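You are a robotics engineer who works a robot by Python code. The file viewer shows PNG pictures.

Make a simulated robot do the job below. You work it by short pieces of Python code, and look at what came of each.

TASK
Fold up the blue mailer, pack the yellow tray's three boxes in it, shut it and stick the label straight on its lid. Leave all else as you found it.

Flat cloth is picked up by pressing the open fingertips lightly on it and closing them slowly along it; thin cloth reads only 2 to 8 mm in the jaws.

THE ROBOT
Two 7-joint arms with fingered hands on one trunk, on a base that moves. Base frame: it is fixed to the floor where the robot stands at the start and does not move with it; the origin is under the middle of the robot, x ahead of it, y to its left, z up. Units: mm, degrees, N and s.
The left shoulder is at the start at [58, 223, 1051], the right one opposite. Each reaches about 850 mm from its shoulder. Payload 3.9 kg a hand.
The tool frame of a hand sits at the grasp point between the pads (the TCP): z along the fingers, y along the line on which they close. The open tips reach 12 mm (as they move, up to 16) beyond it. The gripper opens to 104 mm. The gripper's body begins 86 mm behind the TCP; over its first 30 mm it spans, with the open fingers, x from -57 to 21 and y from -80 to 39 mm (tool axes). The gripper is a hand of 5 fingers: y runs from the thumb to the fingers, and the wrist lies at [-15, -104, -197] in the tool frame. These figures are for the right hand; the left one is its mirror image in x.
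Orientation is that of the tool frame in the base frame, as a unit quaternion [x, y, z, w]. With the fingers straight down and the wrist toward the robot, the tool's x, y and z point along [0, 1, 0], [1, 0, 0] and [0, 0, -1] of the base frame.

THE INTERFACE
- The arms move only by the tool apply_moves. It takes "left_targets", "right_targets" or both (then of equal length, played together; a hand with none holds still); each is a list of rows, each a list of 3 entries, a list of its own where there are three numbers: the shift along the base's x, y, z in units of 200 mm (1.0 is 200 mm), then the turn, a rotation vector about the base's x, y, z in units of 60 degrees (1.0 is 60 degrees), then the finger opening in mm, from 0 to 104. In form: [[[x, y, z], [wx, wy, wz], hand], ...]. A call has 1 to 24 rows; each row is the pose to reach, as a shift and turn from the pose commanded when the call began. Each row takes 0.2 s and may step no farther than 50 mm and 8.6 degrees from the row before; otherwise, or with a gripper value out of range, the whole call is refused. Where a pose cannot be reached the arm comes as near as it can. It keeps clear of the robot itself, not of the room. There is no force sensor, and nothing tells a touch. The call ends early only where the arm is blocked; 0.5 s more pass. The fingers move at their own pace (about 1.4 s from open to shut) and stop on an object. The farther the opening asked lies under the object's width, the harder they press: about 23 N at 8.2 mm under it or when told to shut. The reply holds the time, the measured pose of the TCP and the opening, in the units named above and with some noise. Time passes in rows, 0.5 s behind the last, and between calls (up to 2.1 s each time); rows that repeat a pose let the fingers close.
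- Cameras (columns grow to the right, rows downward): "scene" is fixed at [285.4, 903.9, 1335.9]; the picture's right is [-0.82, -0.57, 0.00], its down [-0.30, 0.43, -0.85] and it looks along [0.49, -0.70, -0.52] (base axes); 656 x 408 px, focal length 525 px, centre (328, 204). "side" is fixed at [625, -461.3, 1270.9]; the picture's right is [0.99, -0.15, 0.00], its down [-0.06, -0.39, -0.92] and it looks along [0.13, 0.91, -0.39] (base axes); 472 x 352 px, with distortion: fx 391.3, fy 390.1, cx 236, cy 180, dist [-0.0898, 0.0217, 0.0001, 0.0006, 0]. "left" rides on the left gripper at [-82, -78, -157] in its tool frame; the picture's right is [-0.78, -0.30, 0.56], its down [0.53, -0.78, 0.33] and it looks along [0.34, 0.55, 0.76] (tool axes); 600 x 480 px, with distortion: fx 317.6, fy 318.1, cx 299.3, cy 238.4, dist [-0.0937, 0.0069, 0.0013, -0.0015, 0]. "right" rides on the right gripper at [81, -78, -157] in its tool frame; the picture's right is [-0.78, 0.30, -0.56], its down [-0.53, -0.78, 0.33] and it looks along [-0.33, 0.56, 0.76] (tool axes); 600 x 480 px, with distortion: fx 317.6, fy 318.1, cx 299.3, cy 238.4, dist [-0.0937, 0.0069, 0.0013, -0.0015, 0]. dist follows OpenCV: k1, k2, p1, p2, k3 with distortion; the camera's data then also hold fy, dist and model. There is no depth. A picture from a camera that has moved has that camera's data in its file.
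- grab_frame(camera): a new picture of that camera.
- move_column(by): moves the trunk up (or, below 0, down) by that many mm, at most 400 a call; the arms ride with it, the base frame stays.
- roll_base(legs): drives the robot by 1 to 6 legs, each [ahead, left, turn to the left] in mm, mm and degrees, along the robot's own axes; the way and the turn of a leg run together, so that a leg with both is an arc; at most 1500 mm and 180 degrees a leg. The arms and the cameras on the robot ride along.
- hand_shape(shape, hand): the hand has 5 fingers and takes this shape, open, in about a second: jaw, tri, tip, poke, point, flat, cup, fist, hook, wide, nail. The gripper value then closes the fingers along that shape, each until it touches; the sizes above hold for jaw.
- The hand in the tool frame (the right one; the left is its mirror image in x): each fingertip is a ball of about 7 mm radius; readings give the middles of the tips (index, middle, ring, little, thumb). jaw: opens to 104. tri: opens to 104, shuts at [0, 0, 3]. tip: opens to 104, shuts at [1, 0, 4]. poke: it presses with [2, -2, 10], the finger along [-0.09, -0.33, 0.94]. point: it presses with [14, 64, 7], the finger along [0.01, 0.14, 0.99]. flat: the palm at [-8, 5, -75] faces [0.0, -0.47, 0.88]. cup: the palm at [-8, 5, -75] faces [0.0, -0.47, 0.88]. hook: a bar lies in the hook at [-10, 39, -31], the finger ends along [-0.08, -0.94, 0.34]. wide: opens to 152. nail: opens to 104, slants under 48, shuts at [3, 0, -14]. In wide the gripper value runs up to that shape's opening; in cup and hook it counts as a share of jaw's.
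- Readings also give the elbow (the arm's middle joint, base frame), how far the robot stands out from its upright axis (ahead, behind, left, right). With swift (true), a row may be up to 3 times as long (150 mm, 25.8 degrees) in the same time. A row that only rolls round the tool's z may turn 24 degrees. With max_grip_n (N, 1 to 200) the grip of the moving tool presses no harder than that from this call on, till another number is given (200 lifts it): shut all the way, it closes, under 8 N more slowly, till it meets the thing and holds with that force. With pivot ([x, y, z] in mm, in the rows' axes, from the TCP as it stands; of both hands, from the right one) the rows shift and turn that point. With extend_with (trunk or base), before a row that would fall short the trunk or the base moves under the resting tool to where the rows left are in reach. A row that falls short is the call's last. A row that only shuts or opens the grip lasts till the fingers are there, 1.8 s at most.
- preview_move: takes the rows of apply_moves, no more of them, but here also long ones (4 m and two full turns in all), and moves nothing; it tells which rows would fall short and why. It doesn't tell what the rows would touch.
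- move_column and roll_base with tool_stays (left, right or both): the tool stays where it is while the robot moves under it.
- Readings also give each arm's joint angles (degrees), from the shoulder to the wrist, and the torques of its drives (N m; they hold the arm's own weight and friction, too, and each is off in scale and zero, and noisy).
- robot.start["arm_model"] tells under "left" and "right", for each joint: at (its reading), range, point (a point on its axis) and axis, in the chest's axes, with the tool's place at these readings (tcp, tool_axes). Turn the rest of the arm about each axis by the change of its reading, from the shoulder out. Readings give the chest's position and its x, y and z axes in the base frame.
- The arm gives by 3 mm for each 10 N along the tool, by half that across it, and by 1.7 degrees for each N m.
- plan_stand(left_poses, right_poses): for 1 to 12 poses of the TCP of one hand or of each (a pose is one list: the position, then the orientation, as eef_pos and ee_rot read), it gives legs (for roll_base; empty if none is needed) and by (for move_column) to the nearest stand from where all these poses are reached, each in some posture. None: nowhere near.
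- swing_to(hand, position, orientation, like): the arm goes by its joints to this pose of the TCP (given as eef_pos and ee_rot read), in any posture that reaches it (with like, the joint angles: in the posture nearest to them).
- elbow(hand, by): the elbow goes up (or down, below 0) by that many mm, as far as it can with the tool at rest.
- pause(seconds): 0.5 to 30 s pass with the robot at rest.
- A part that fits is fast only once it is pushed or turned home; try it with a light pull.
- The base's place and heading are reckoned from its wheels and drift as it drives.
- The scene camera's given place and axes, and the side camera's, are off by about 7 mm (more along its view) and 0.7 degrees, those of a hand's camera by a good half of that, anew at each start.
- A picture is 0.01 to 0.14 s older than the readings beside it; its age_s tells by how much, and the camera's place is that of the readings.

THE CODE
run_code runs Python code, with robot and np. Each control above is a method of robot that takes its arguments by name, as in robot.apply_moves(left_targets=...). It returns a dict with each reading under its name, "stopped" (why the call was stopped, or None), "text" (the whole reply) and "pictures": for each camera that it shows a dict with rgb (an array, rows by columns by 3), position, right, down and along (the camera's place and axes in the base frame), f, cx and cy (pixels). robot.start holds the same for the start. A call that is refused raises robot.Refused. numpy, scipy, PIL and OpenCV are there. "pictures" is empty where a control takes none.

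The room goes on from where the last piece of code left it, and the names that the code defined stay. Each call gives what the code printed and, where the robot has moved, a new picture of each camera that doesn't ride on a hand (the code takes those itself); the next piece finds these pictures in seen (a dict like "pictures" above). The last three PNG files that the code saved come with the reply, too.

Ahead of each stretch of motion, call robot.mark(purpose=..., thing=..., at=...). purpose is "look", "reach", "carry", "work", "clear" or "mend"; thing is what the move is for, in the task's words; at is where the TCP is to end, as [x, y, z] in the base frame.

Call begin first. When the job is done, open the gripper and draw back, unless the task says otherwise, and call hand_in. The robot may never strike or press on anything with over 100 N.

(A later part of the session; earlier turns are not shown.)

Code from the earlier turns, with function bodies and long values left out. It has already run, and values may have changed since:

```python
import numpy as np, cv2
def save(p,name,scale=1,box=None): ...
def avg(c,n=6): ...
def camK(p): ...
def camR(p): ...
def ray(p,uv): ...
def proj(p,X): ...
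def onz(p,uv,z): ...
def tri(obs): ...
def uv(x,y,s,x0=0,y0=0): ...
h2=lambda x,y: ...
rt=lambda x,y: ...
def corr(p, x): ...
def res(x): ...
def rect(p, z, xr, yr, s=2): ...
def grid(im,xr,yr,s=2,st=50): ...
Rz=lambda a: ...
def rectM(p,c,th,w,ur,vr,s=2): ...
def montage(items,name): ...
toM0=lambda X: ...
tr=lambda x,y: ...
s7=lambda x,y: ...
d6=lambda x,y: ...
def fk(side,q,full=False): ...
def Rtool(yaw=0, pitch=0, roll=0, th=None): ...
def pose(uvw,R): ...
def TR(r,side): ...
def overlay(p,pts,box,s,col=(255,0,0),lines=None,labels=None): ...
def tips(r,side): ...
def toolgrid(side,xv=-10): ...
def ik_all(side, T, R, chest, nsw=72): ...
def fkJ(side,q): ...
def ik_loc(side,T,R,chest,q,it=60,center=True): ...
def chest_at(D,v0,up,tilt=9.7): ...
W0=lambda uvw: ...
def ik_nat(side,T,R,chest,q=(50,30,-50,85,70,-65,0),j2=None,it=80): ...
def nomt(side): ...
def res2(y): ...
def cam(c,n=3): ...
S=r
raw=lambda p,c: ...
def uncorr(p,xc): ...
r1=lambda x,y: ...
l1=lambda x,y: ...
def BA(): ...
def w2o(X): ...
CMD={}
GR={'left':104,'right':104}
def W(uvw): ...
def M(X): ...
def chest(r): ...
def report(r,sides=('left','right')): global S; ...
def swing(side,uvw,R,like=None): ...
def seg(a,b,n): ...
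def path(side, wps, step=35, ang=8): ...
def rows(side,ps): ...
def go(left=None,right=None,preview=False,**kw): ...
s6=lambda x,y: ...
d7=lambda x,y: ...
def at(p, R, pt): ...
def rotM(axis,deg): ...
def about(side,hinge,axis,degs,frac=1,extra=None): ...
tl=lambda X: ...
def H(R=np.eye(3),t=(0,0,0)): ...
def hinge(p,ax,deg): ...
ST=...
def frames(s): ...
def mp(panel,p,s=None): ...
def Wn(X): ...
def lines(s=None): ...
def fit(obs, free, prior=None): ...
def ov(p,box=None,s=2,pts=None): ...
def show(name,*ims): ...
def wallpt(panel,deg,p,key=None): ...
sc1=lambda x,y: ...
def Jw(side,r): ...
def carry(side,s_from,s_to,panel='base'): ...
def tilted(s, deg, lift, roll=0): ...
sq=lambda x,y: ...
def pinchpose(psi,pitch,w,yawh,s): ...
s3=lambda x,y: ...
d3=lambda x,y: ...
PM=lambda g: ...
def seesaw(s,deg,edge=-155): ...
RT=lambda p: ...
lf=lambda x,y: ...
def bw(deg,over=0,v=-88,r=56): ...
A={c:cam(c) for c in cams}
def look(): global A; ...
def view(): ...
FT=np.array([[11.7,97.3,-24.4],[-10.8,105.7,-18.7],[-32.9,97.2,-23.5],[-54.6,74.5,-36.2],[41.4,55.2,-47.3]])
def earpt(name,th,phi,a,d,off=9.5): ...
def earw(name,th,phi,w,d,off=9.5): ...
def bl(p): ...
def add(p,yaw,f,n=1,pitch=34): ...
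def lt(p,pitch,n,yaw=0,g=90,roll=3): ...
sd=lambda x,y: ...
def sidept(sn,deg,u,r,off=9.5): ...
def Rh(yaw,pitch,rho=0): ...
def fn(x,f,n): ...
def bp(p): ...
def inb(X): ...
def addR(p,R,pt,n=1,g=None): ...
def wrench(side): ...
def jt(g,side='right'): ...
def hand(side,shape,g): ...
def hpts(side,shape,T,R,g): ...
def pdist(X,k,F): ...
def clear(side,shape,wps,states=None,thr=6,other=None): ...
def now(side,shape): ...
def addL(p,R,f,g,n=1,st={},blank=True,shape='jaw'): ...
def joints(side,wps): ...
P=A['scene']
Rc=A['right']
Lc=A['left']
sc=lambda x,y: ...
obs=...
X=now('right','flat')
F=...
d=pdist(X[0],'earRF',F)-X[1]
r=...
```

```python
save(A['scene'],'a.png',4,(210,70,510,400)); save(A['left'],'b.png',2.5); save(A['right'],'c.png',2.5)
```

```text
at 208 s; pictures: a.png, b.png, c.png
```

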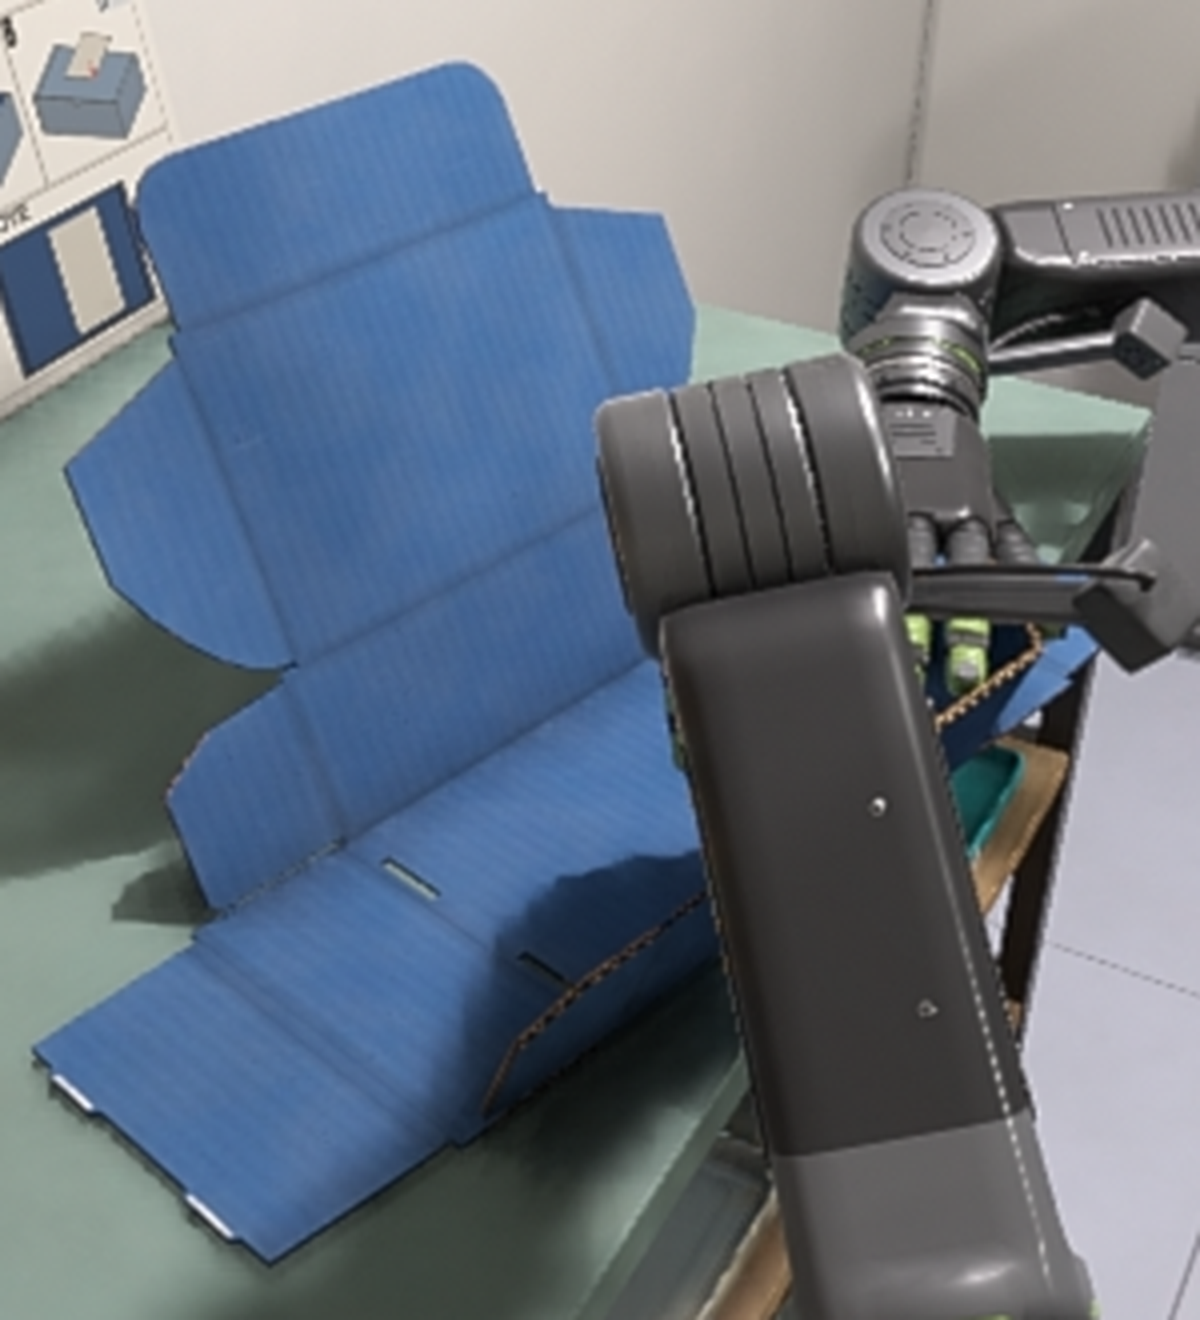

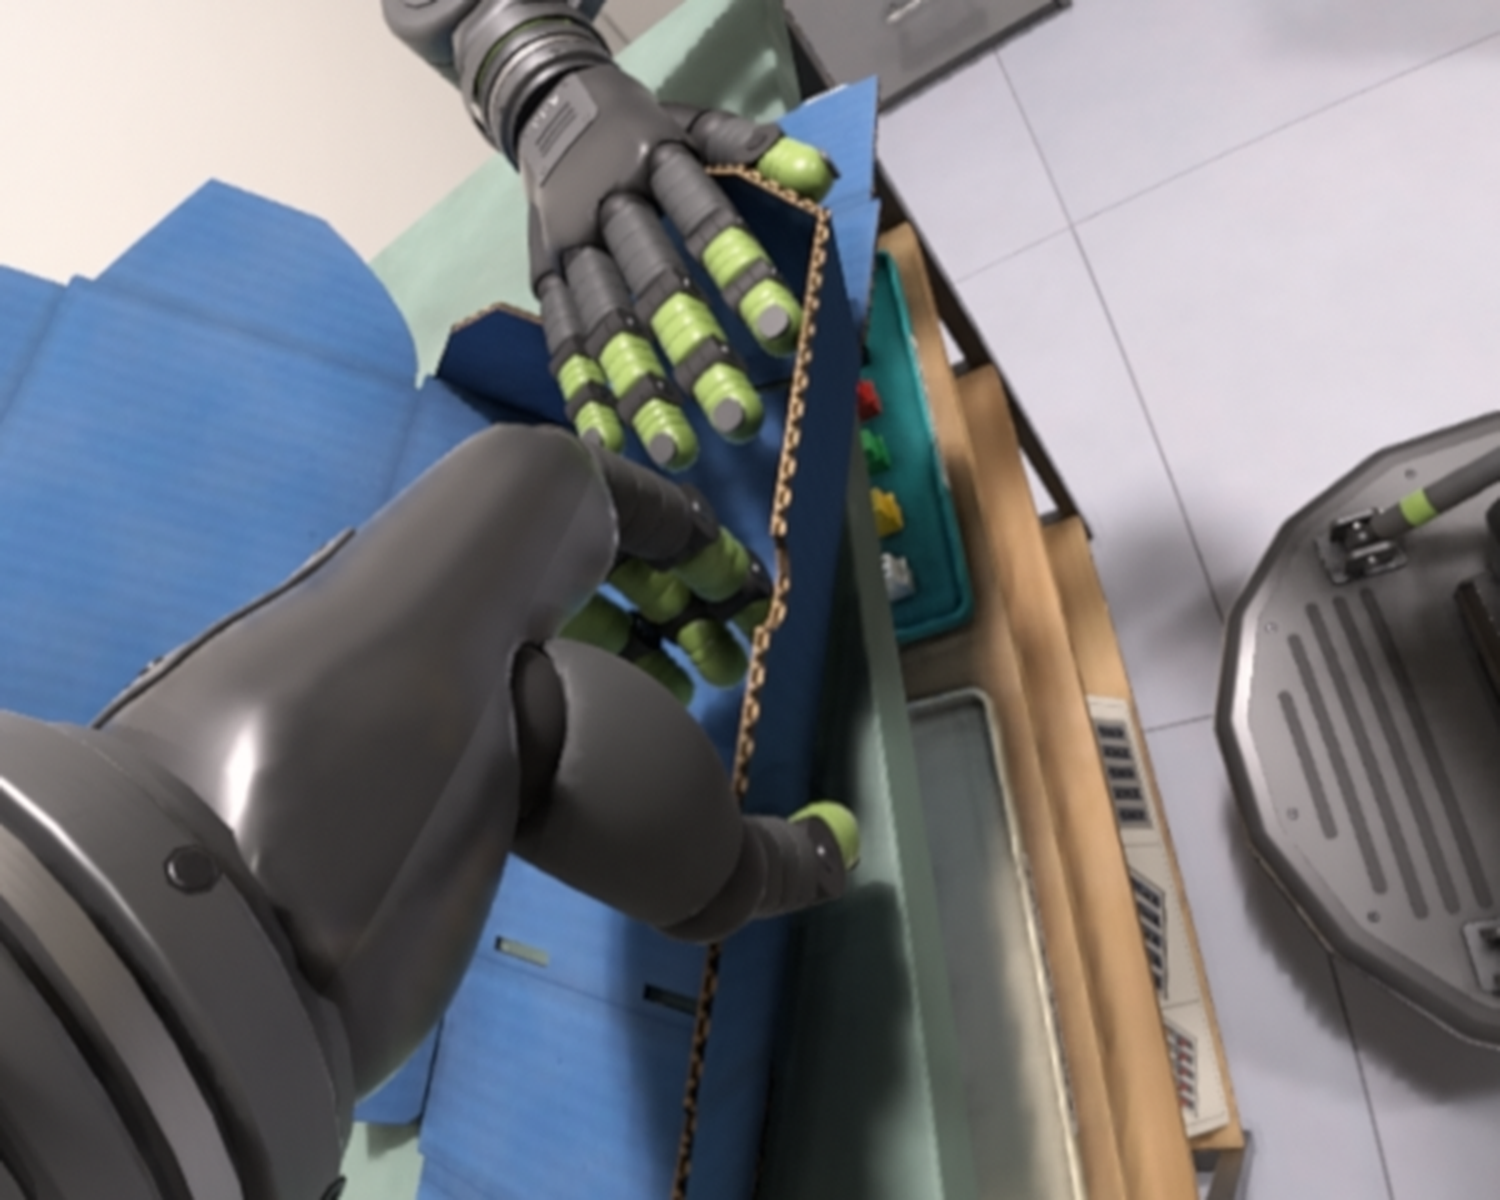

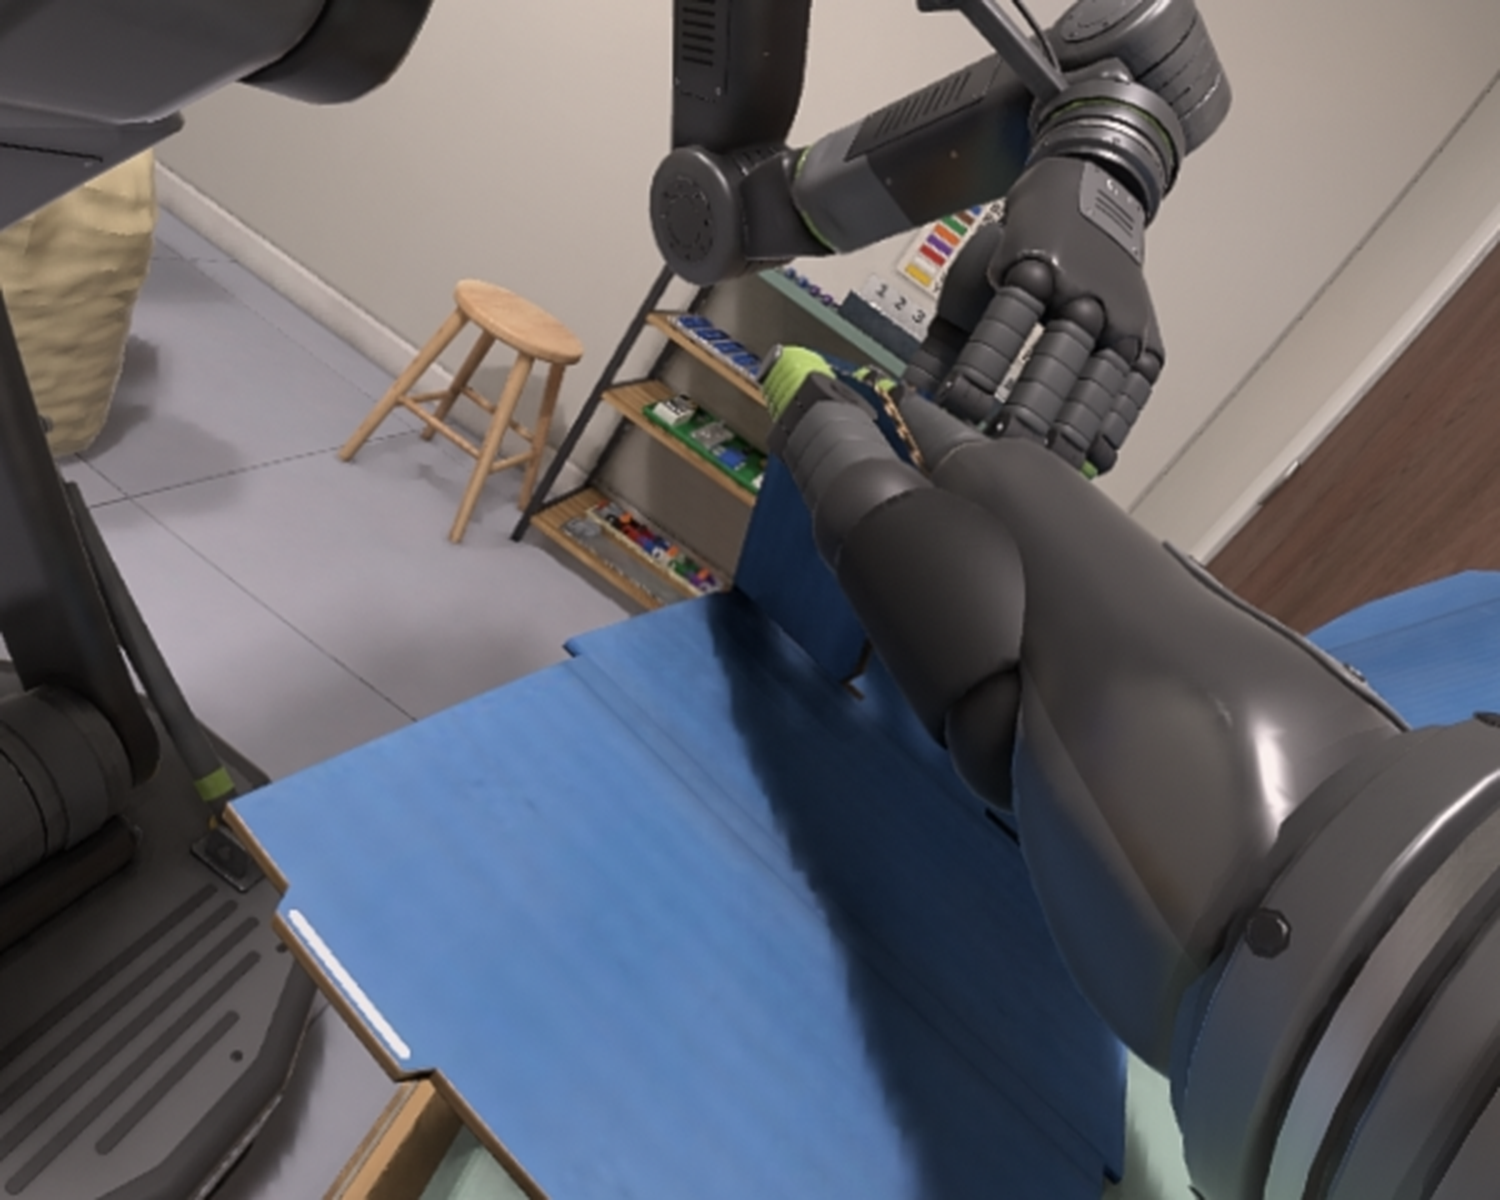

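```python
P=A['scene'];Rc=A['right'];Lc=A['left']
obs=[(P,sc(343,843),'base',(68,105.7)),(P,sc(411,879),'base',(35,101.7)),(P,sc(34,1051),'base',(60,248)),(P,sc(271,1263),'base',(-60,248)),(P,sc(192,939),'base',(68,176)),(P,sc(463,1148),'base',(-68,176)),
(Rc,lf(230,803),'base',(-60,-248)),(Rc,lf(565,641),'base',(-68,-176)),(Rc,lf(736,586),'base',(-68,-106)),(Lc,lf(522,951),'base',(35,101.7)),(Lc,lf(877,75),'base',(-60,-248)),(Rc,lf(1122,1178),'base',(68,-176)),
(P,sc(298,662),'back',(135.5,97)),(Lc,lf(418,385),'back',(135.5,-97)),(P,sc(172,337),'lid',(264,96)),(P,sc(544,192),'lid',(264,-96)),(Lc,lf(74,276),'lid',(264,-96)),
(Lc,lf(824,212),'front',(-134,-104.5)),(Lc,lf(777,531),'front',(-134,-11)),(Lc,lf(765,628),'front',(-134,11)),(P,sc(520,1040),'earLF',(-116.5,166.7)),(Rc,lf(847,682),'earRF',(-73,-166.7)),(Lc,lf(497,303),'earRB',(116.5,-166.7)),(Lc,lf(453,328),'earRB',(129.5,-142.5))]
ST.update(back=58,tilt=0,roll=0,w=0,earRB=80)
fit(obs,['u','v','yaw','back','lid','front','earLF','earRF','earRB'])
yB=ST['yaw']; print(bp([-68,-165,0]),bp([-68,-107,0]))
L=[];SS=[]
addL([-45,18,34],Rh(-58,0),1,52,2); addL([-24,24,24],Rh(yB-8,-2,1),1,80,4); addL([-15,26,12],Rh(yB,-3,3),1,90,1); addL([-15,26,-3.5],Rh(yB,-3,3),1,90,2)
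clear('left','jaw',L,SS,other=now('right','flat'))
Rr=[]; r0=M(CMD['right'][0])
Rr.append((r0+[3,-4,30],Rh(108,34,4),None,1))
def addA(p,R,f,n=1): Rr.append((at(p,R,FT[f]),R,None,n))
addA([-170,-90,88],Rh(86,35),1,3); addA([-225,-122,45],Rh(56,34),1,4); addA([-222,-122,-17],Rh(45,34),1,2); addA([-178,-122,-17],Rh(45,34),1,2)
print(inb(M(FT@Rr[-1][1].T+W(Rr[-1][0]))).round(),M(FT@Rr[-1][1].T+W(Rr[-1][0])).round())
clear('right','flat',Rr)
go(left=L,right=Rr,preview=True)
```

```text
{'u': -80.3, 'v': 18.7, 'yaw': -15.7, 'back': 60.3, 'lid': 0.1, 'front': 72.6, 'earLF': 2.1, 'earRF': 49.0, 'earRB': 88.3} res [[0.9, -0.2], [1.0, 0.1], [1.1, -0.2], [0.2, 0.2], [1.2, -1.5], [0.8, -0.4], [2.6, -0.7], [3.1, -1.7], [-1.3, 0.7], [0.1, -0.5], [2.7, -1.4], [2.7, 0.8], [0.3, 1.2], [1.3, 0.6], [0.3, 0.5], [-0.0, 0.4], [0.6, -0.3], [1.4, -2.2], [0.0, 0.2], [-1.1, -0.6], [-0.9, 0.8], [-0.0, 0.1], [0.2, 0.3], [-0.4, -0.5]]
[-190.37 -121.8     0.  ] [-174.7   -65.95    0.  ]
0 wp 0 {'front': (-1.8, 't2')}
1 wp 0 {'front': (2.8, 't2')}
2 wp 1 {}
3 wp 1 {}
4 wp 1 {}
5 wp 1 {}
6 wp 1 {}
7 wp 2 {'base': (5.0, 'i2')}
8 wp 3 {'base': (-2.8, 'i2'), 'table': (-0.8, 'i2')}
9 wp 3 {'base': (-7.9, 'i2'), 'table': (-7.0, 'i2')}
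[[ -81. -160.  -17.]
 [ -56. -162.  -17.]
 [ -42. -181.  -18.]
 [ -35. -214.  -20.]
 [-130. -187.  -22.]] [[-201. -113.  -17.]
 [-178. -122.  -17.]
 [-169. -145.  -18.]
 [-172. -178.  -20.]
 [-256. -126.  -22.]]
0 wp 0 {'front': (5.5, 'i2'), 'earRF': (1.9, 't2'), 'earRB': (3.1, 'l1')}
1 wp 1 {}
2 wp 1 {}
3 wp 1 {}
4 wp 2 {}
5 wp 2 {}
6 wp 2 {}
7 wp 2 {}
8 wp 3 {}
9 wp 3 {'inR': (5.8, 'l2')}
10 wp 4 {}
11 wp 4 {'inR': (4.9, 'r1')}
12 rows: every row is in reach
left fingertips at the last pose, as now bent (base frame): [[547.0, 352.0, 819.0], [550.0, 368.0, 820.0], [554.0, 384.0, 824.0], [559.0, 397.0, 838.0], [494.0, 367.0, 824.0]]
right fingertips at the last pose, as now bent (base frame): [[475.0, 194.0, 807.0], [500.0, 187.0, 806.0], [510.0, 166.0, 806.0], [511.0, 133.0, 805.0], [424.0, 177.0, 802.0]]
at 208 s; pictures: scene, side
```

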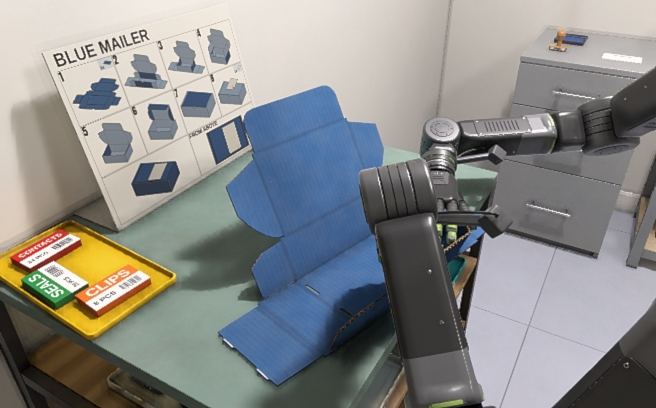

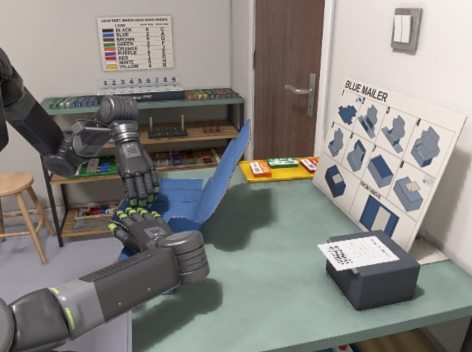

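```python
robot.mark(purpose='mend',thing='blue mailer',at=W(Rr[-1][0]).tolist())
go(left=L,right=Rr)
wrench('left')
look()
```

```text
left tcp [-140.94   49.67   11.71] err [-0.36 -1.17  9.08] 2.6deg g 89.4 q [  15.   13.  -43.  130.   -2. -100.   29.] tq [2.52, 2.3, 0.24, -2.31, 0.6, -1.28, -0.24]
   tips [[-93.7, 30.4, 7.1], [-89.6, 46.6, 9.3], [-83.3, 62.8, 12.3], [-80.9, 75.2, 29.1], [-191.7, 64.1, 9.2]]
right tcp [-240.21 -168.97  -92.19] err [-0.01 -0.04 -0.58] 0.4deg g 0.3 q [ -37.   46.  -14.  118.  135.  -14. -115.] tq [-1.08, 6.42, 2.3, 7.51, 0.27, -0.32, 0.14]
   tips [[-201.4, -113.5, -16.0], [-178.0, -121.8, -17.6], [-168.9, -144.2, -17.1], [-170.6, -178.7, -20.0], [-253.9, -126.8, -21.3]]
  >> left joints allow a turn about the tool's z of: [250.0, -40.0]
  >> right joints allow a turn about the tool's z of: [110.0, -270.0]
left rot [-0.79 -2.44  0.01] M [-0.47 -1.44  0.01] F [-2.2 -6.3 30.1]
at 211 s; pictures: scene, side, a.png, b.png
```

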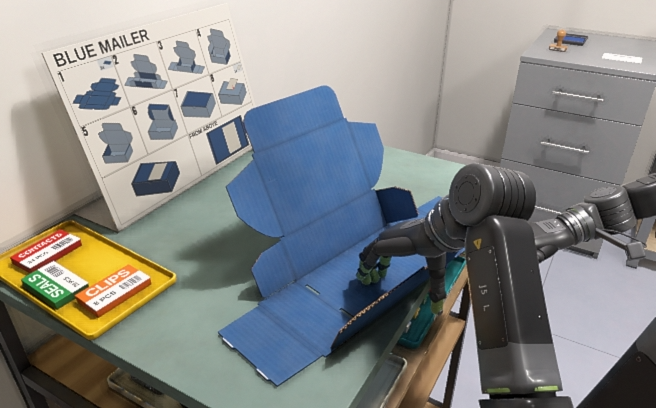

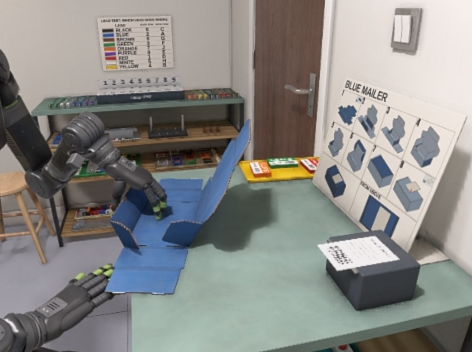

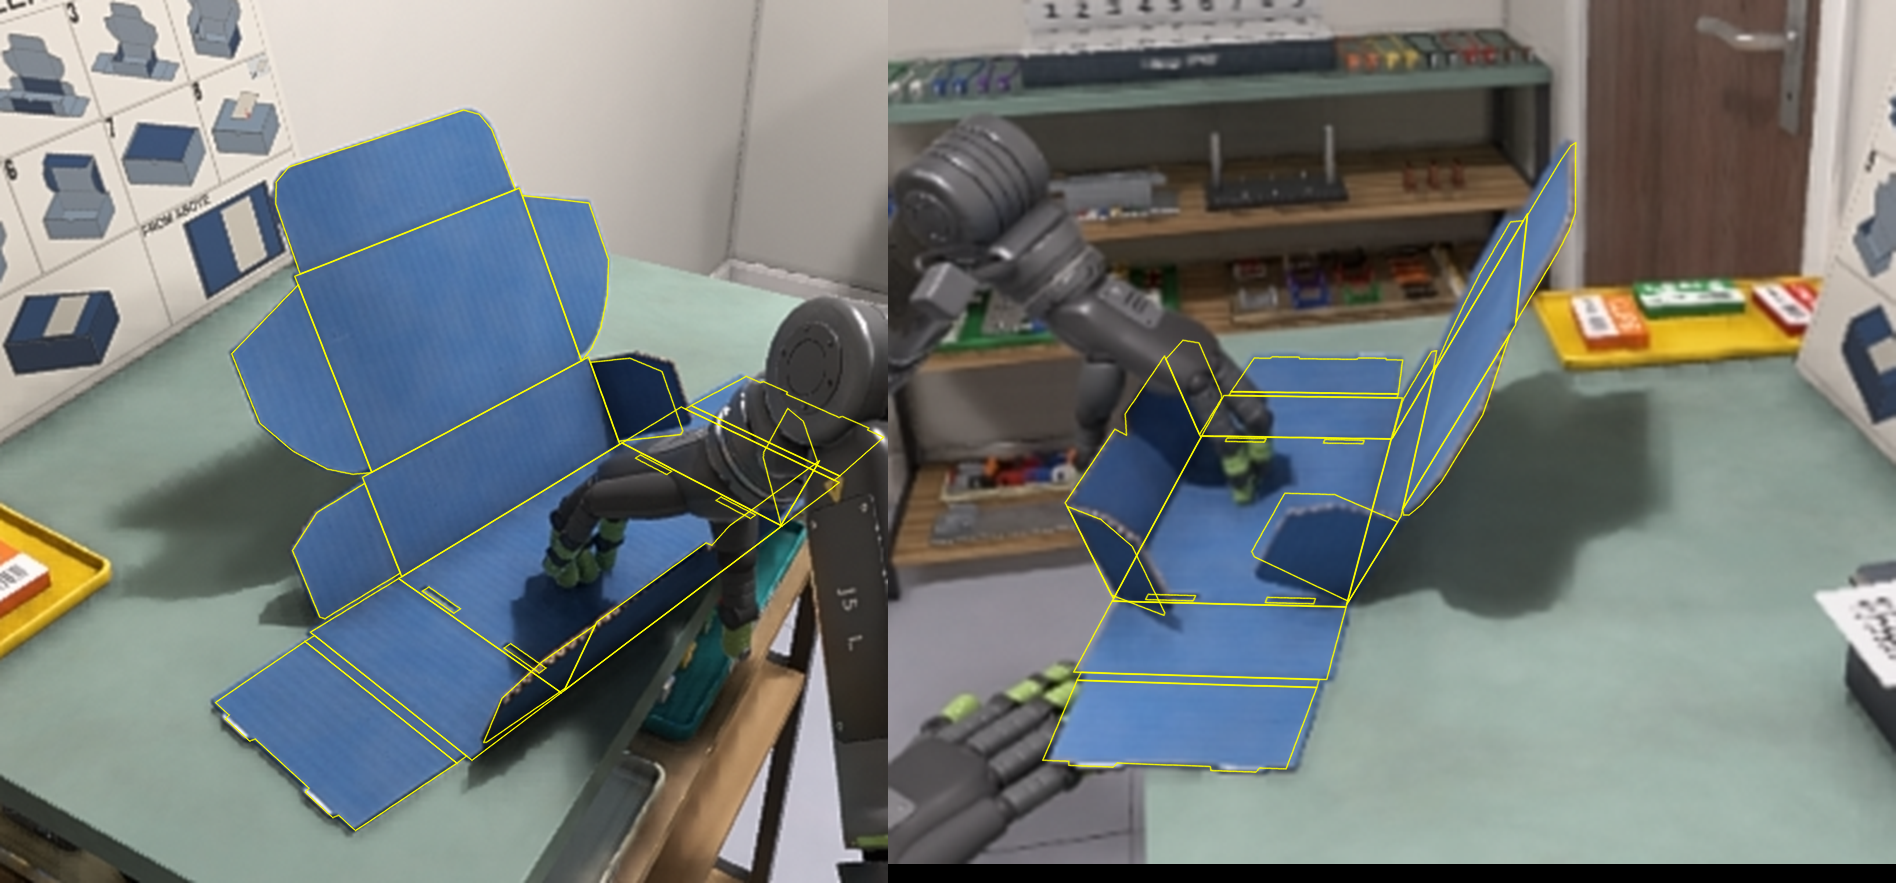

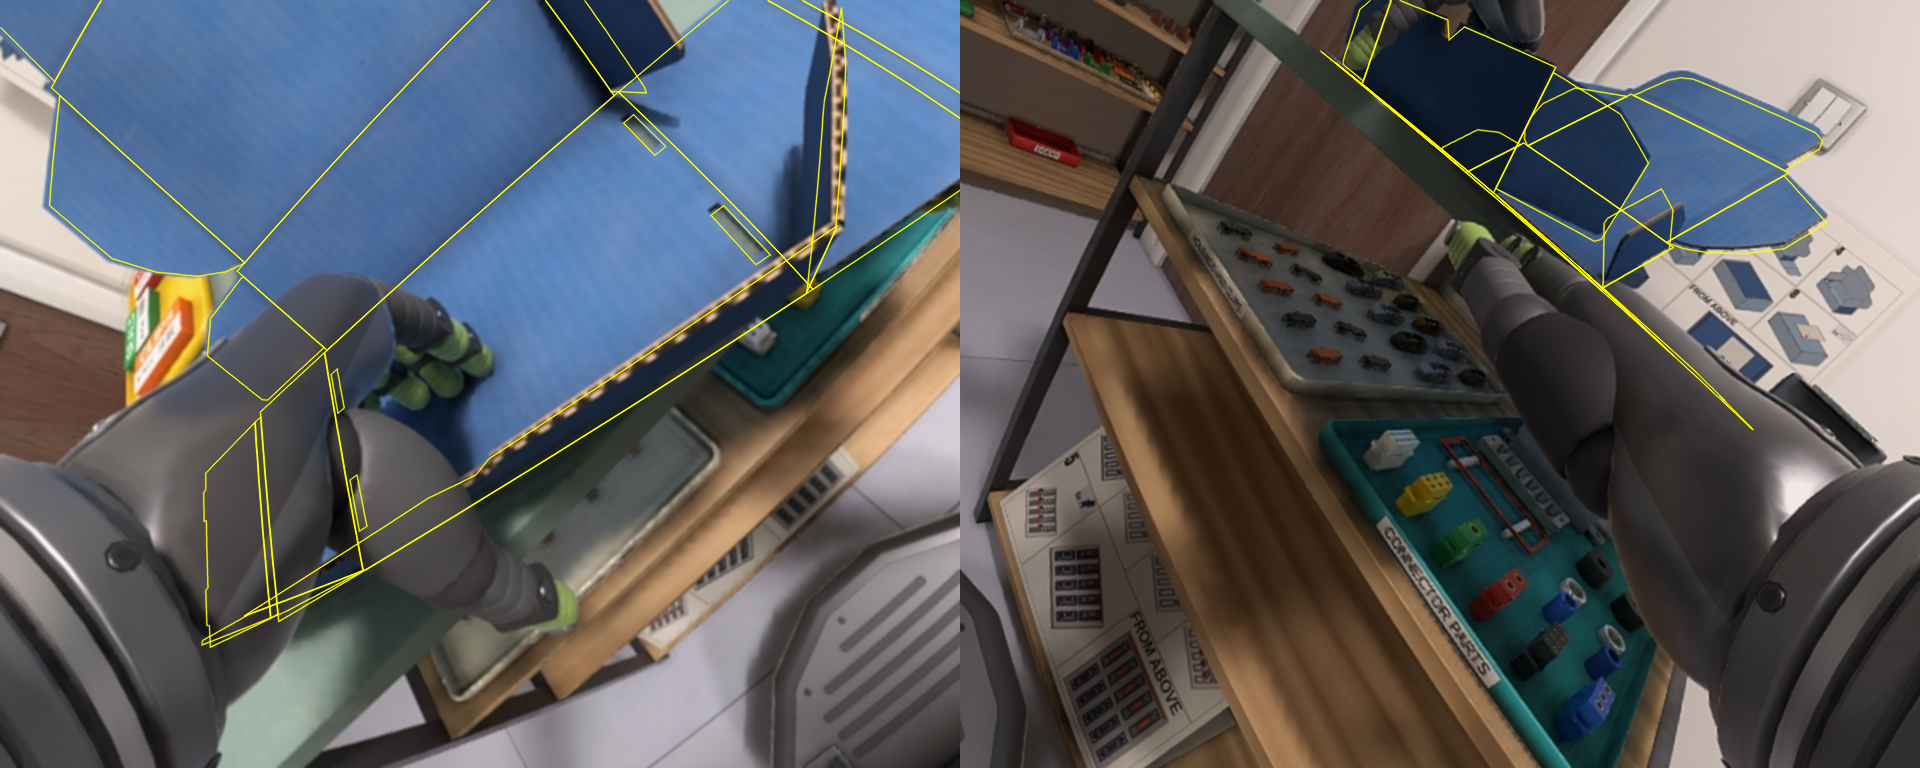

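```python
ST.update(earRF=51,earRB=70)
Rr=[];SS=[]
for deg,u,yaw,r in[(14,-55,61,54),(30,-54,66,54),(46,-50,73,54),(62,-33,80,53),(78,-16,84,52),(93,-10,86,52)]:
    addA(sidept('R',deg,u,r),Rh(yaw+yB,34),1,1); SS.append(dict(outR=deg,end=1,earRF=90,earRB=90))
clear('right','flat',Rr,SS,other=now('left','jaw'))
robot.mark(purpose='work',thing='blue mailer',at=W(Rr[-1][0]).tolist())
go(right=Rr)
ST.update(outR=90,earRF=90,earRB=90)
wrench('left');wrench('right')
look()
```

```text
0 wp 0 {'outR': (0.5, 'm2'), 'spR': (2.8, 'm2'), 'inR': (4.0, 'm2')}
1 wp 1 {'outR': (0.5, 'm2')}
2 wp 2 {'outR': (0.5, 'm2')}
3 wp 3 {'outR': (0.5, 'm2')}
4 wp 4 {'outR': (0.5, 'm2')}
5 wp 5 {'earRF': (4.1, 'm2'), 'outR': (0.5, 'm2')}
left tcp [-141.12   49.88   12.01] err [-0.54 -0.95  9.38] 2.6deg g 91.0 q [  15.   13.  -43.  131.   -2. -100.   30.] tq [3.03, 1.28, 0.36, -1.96, 0.84, -1.27, -0.25]
   tips [[-92.7, 31.0, 7.6], [-87.3, 46.7, 8.0], [-83.6, 63.3, 12.6], [-81.2, 75.7, 29.4], [-192.0, 64.1, 9.5]]
right tcp [-156.75 -157.64  -21.79] err [ 0.1  -0.47  0.39] 0.3deg g 0.3 q [  3.  62. -35. 112. 131. -32. -92.] tq [6.33, 9.06, 4.75, 5.93, 0.66, 0.0, 0.16]
   tips [[-145.5, -90.9, 54.4], [-120.4, -87.2, 58.5], [-103.1, -105.0, 53.6], [-90.1, -137.0, 50.9], [-187.5, -125.1, 48.8]]
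  >> right joints allow a turn about the tool's z of: [80.0, -230.0]
left rot [-0.79 -2.45  0.26] M [-0.47 -1.44  0.16] F [-3.4 -4.8 31.2]
right rot [-0.04 -0.26 -0.07] M [-0.02 -0.15 -0.04] F [ 1.  -2.2  1.1]
at 213 s; pictures: scene, side, a.png, b.png
```

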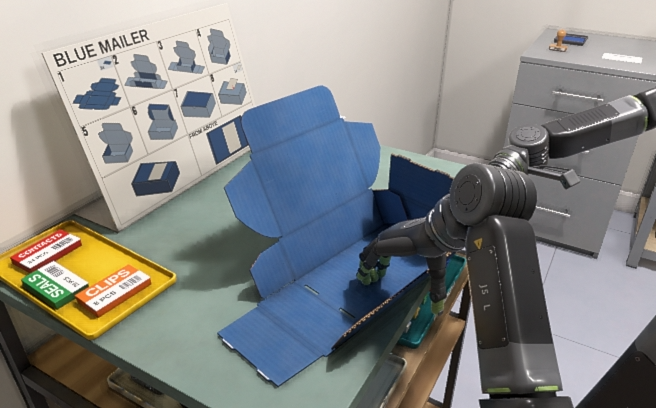

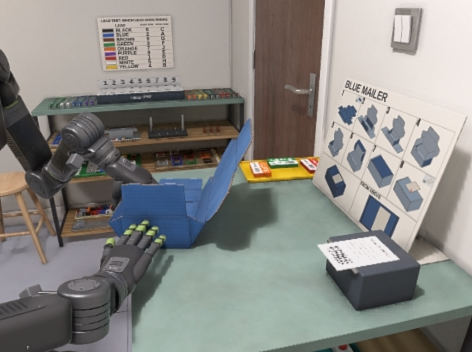

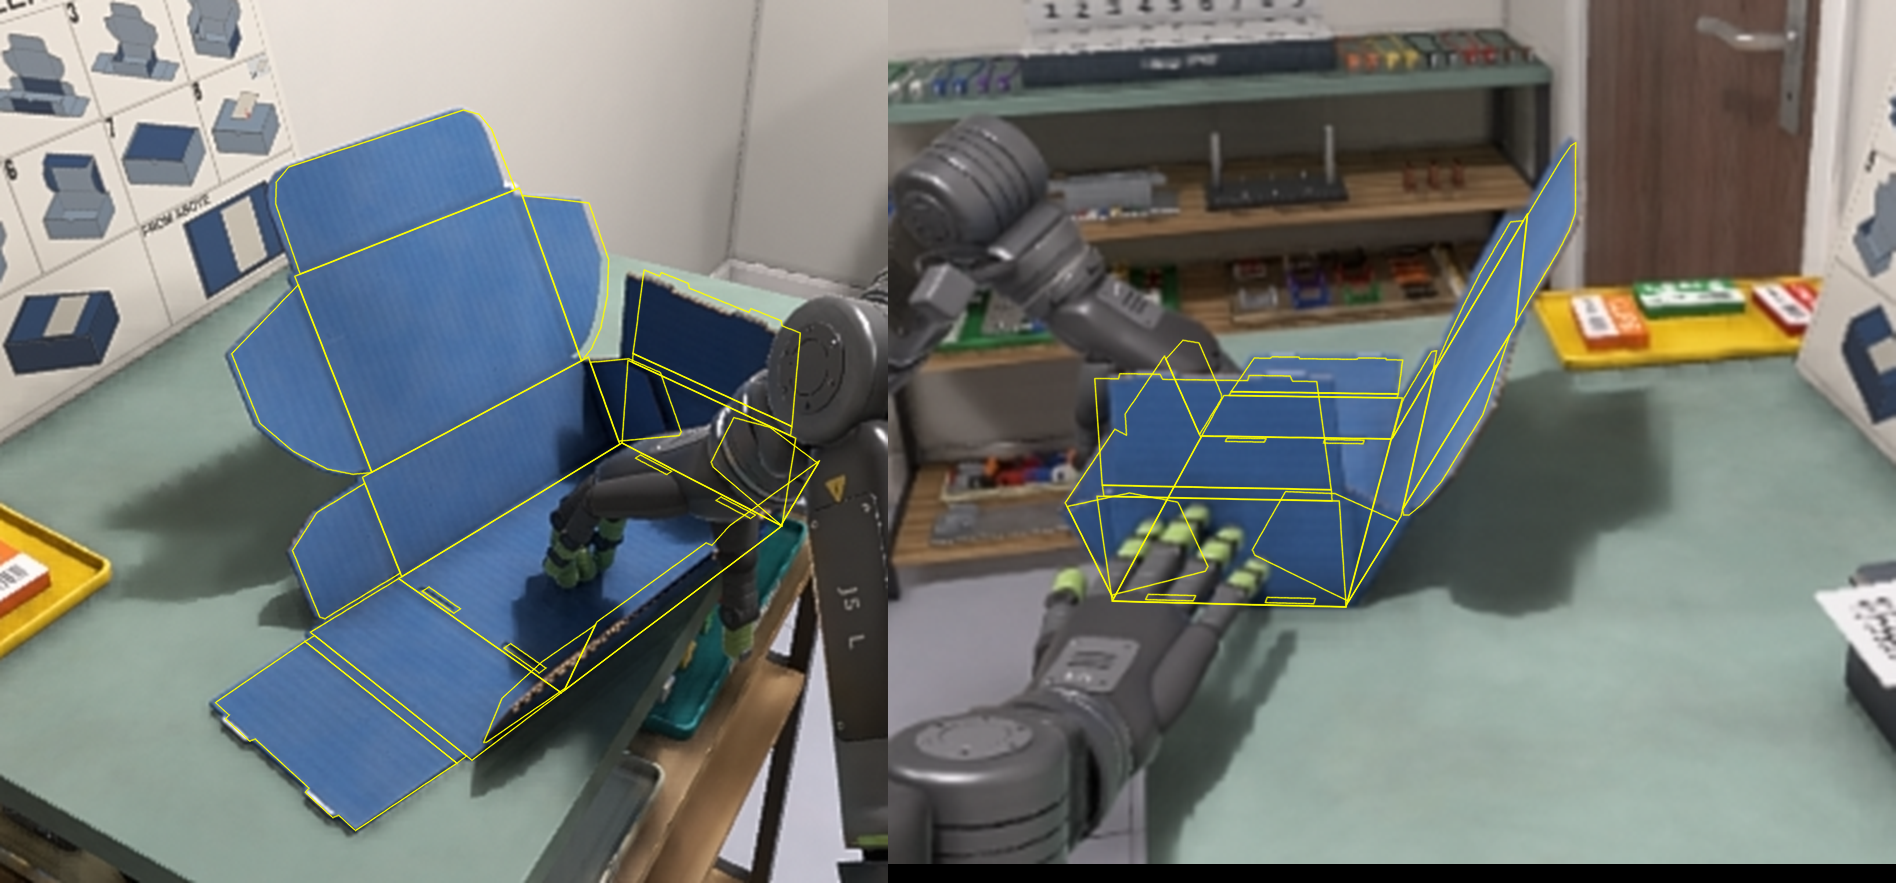

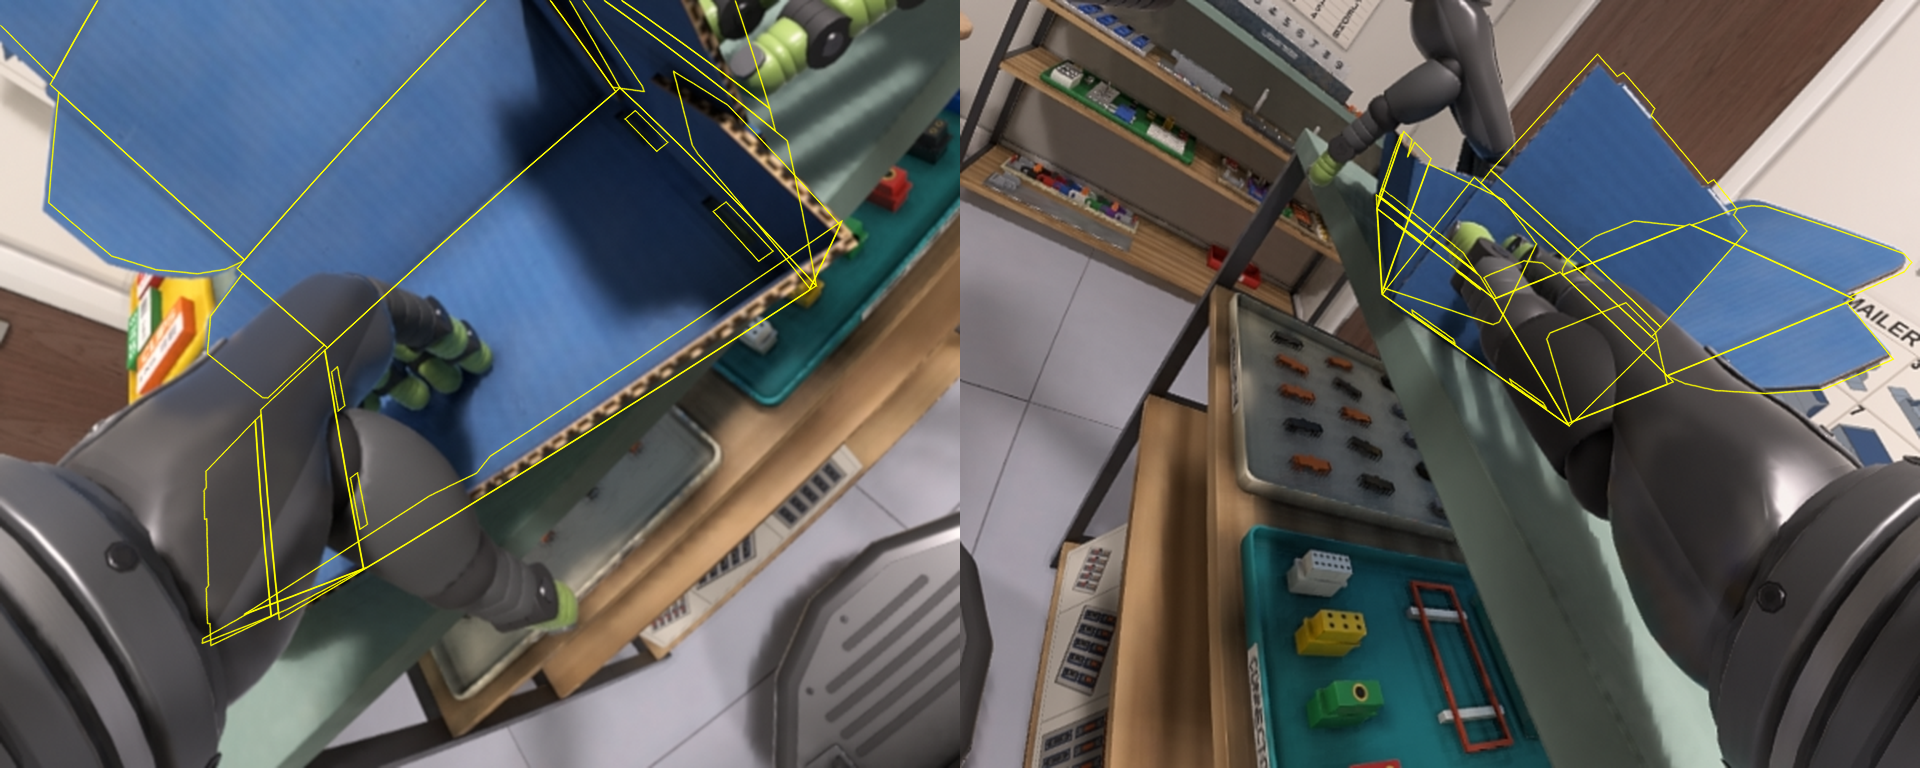

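```python
ST.update(outR=48,front=66,back=59,earRF=60,earRB=70)
def spose(side,u,th,fi,yaw=0):
    # thumb and middle-finger tip places as (s inward from the crease, w) -> tool pose and opening
    th=np.array(th,float); fi=np.array(fi,float); d=fi-th; g=float(np.clip((np.hypot(*d)-15),0,104)); t=jt(g,side); e=t[1]-t[4]
    p=np.degrees(np.arctan2(d[1],d[0])+np.arctan2(e[2],e[1])); sg=-1 if side=='right' else 1
    R=Rh(ST['yaw']-sg*(90+yaw),p); return at(bp([u,sg*(107-th[0]),th[1]]),R,t[4]),R,g
T0,R0,g0=spose('right',-8,(-178,16),(-118,118))
Rr=[]; addA(bp([-10,-175,56]),Rh(yB+88,38),1,2); Rr.append((T0,R0,None,5))
L=[];SS=[]; l0=M(CMD['left'][0]); L.append((l0,None,None,2)); SS.append({})
addL([-14,26,11],Rh(yB,4,3),1,90,1); addL([5,26,11],Rh(yB,18,3),1,90,2); addL([5,26,3],Rh(yB,18,3),1,90,1); addL([5,26,0],Rh(yB,9,3),1,90,2); addL([5,26,-3.5],Rh(yB,-3,3),1,90,2)
clear('left','jaw',L,SS); clear('right','flat',Rr); joints('right',Rr)
X,r_,n_=hpts('right','jaw',T0,R0,104); F=frames(ST); print({k:(pdist(X,k,F)-r_).min().round() for k in('inR','outR')},(X[:,2]-r_).min(),T0)
go(left=L,right=Rr,preview=True)
```

```text
0 wp 0 {'base': (-5.7, 'r2'), 'front': (1.4, 't1'), 'table': (-7.0, 'i2')}
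1 wp 0 {'base': (-5.7, 'r2'), 'front': (1.4, 't1'), 'table': (-7.0, 'i2')}
2 wp 1 {'base': (-5.7, 'i2'), 'front': (3.8, 't1'), 'table': (-3.7, 'i2')}
3 wp 2 {'base': (4.0, 'i2'), 'table': (6.0, 'i2'), 'front': (2.1, 't1')}
4 wp 2 {'base': (3.9, 'i2'), 'front': (-2.4, 't1'), 'table': (5.2, 't2')}
5 wp 3 {'base': (-4.1, 'i2'), 'front': (-3.1, 't1'), 'table': (-2.1, 'i2')}
6 wp 4 {'base': (-5.5, 'i2'), 'front': (-7.1, 't1'), 'table': (-3.5, 'i2')}
7 wp 4 {'base': (-7.0, 'i2'), 'front': (-10.0, 't1'), 'table': (-5.0, 'i2')}
8 wp 5 {'base': (-7.8, 'm2'), 'front': (-13.8, 't1'), 'table': (-6.8, 'i2')}
9 wp 5 {'base': (-6.7, 'm2'), 'front': (-14.2, 't1'), 'table': (-7.0, 'i2')}
0 wp 0 {'earRF': (-6.2, 'i2'), 'outR': (-6.3, 'r2'), 'spR': (-8.7, 'm2'), 'inR': (-7.5, 'm2')}
1 wp 0 {'outR': (-3.7, 'm2'), 'spR': (-6.2, 'm2'), 'inR': (-6.3, 'm2')}
2 wp 1 {'inR': (-5.6, 'm2')}
3 wp 1 {'inR': (-7.4, 'm2')}
4 wp 1 {'inR': (-5.6, 'i2')}
5 wp 1 {}
6 wp 1 {}
0 [-12, 35, 3, 108, 104, -65, -79] 0.0 [-514. -410.   78.]
1 [-13, 32, 9, 105, 107, -74, -83] 0.0 [-520. -400.   72.]
2 [-12, 31, 12, 104, 110, -77, -84] 0.0 [-517. -394.   68.]
3 [-11, 29, 14, 103, 114, -80, -84] 0.0 [-513. -387.   63.]
4 [-10, 28, 16, 102, 117, -82, -84] 0.0 [-508. -381.   59.]
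5 [-8, 26, 18, 101, 121, -85, -83] 0.0 [-502. -374.   54.]
6 [-7, 25, 20, 100, 124, -87, -82] 0.0 [-495. -367.   50.]
{'inR': np.float64(19.0), 'outR': np.float64(90.0)} 8.215262005699635 [-157.57 -226.94   68.92]
10 rows: every row is in reach
left fingertips at the last pose, as now bent (base frame): [[591.0, 343.0, 818.0], [596.0, 360.0, 819.0], [598.0, 376.0, 824.0], [600.0, 389.0, 841.0], [489.0, 368.0, 825.0]]
right fingertips at the last pose, as now bent (base frame): [[522.0, 112.0, 990.0], [546.0, 116.0, 999.0], [566.0, 105.0, 989.0], [584.0, 79.0, 974.0], [487.0, 79.0, 963.0]]
at 213 s; pictures: scene, side
```

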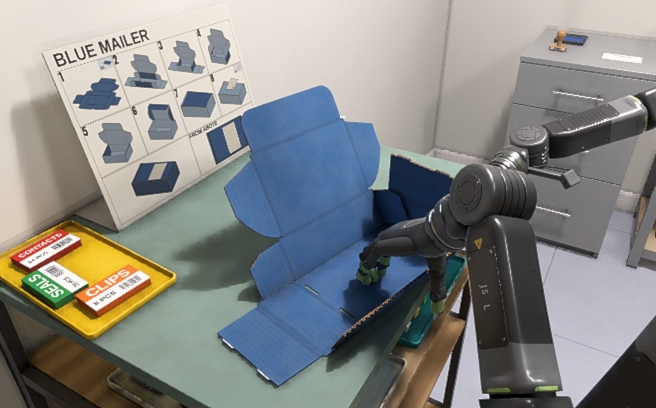

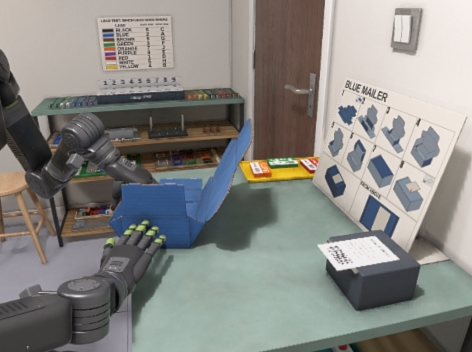

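```python
Rr=[]; addA(bp([-10,-192,62]),Rh(yB+88,40),1,2); addA(bp([-5,-228,112]),Rh(yB+90,50),1,2); Rr.append((T0,R0,None,2))
clear('right','flat',Rr)
robot.mark(purpose='reach',thing='blue mailer',at=W(T0).tolist())
go(left=L,right=Rr)
r=robot.hand_shape(shape='jaw',hand='right'); GR['right']=104; report(r)
ST.update(front=84,earRF=78)
look()
```

```text
0 wp 0 {'earRF': (-6.9, 'i2'), 'outR': (-4.9, 'r2'), 'spR': (-8.2, 'r2'), 'inR': (-7.7, 'i2')}
1 wp 0 {'spR': (-0.1, 'm2'), 'inR': (-4.7, 'm2')}
2 wp 1 {}
3 wp 1 {}
4 wp 2 {}
5 wp 2 {}
left tcp [-119.3    43.3    11.51] err [ 2.03 -2.13  8.88] 2.5deg g 89.7 q [ 17.  12. -42. 127.  -1. -99.  29.] tq [1.58, 2.0, 0.07, -2.04, 1.01, -1.67, -0.25]
   tips [[-71.0, 24.3, 7.1], [-65.1, 40.2, 8.9], [-61.7, 56.5, 12.3], [-59.3, 68.8, 29.1], [-170.1, 57.7, 9.0]]
right tcp [-157.29 -228.55   69.11] err [ 0.28 -1.61  0.19] 0.2deg g 0.3 q [-12.  45.   3.  99. 144. -71. -98.] tq [4.29, 10.06, 4.63, 6.09, 1.14, -0.05, 0.16]
   tips [[-161.6, -200.6, 167.0], [-138.0, -197.7, 173.6], [-118.3, -211.2, 166.6], [-101.8, -238.4, 152.7], [-199.1, -230.8, 141.5]]
  >> left joints allow a turn about the tool's z of: [240.0, -40.0]
  >> right joints allow a turn about the tool's z of: [100.0, -110.0]
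left tcp [-119.06   43.78   12.91] err [ 2.27 -1.65 10.28] 2.7deg g 90.0 q [ 18.  11. -42. 127.  -1. -99.  29.] tq [1.95, 1.16, -0.31, -1.55, 1.28, -1.7, -0.31]
   tips [[-71.9, 24.3, 9.3], [-65.9, 40.1, 9.3], [-61.5, 57.0, 13.8], [-59.1, 69.3, 30.7], [-171.4, 58.5, 9.9]]
right tcp [-157.73 -229.02   69.61] err [-0.16 -2.08  0.69] 0.2deg g 96.7 q [-12.  45.   3.  99. 144. -71. -98.] tq [4.97, 10.11, 4.46, 5.18, 0.98, -0.06, 0.01]
   tips [[-155.4, -196.9, 121.0], [-137.5, -198.7, 122.4], [-122.7, -206.2, 129.0], [-112.1, -229.8, 131.7], [-172.7, -247.9, 21.9]]
at 219 s; pictures: scene, side, a.png, b.png
```

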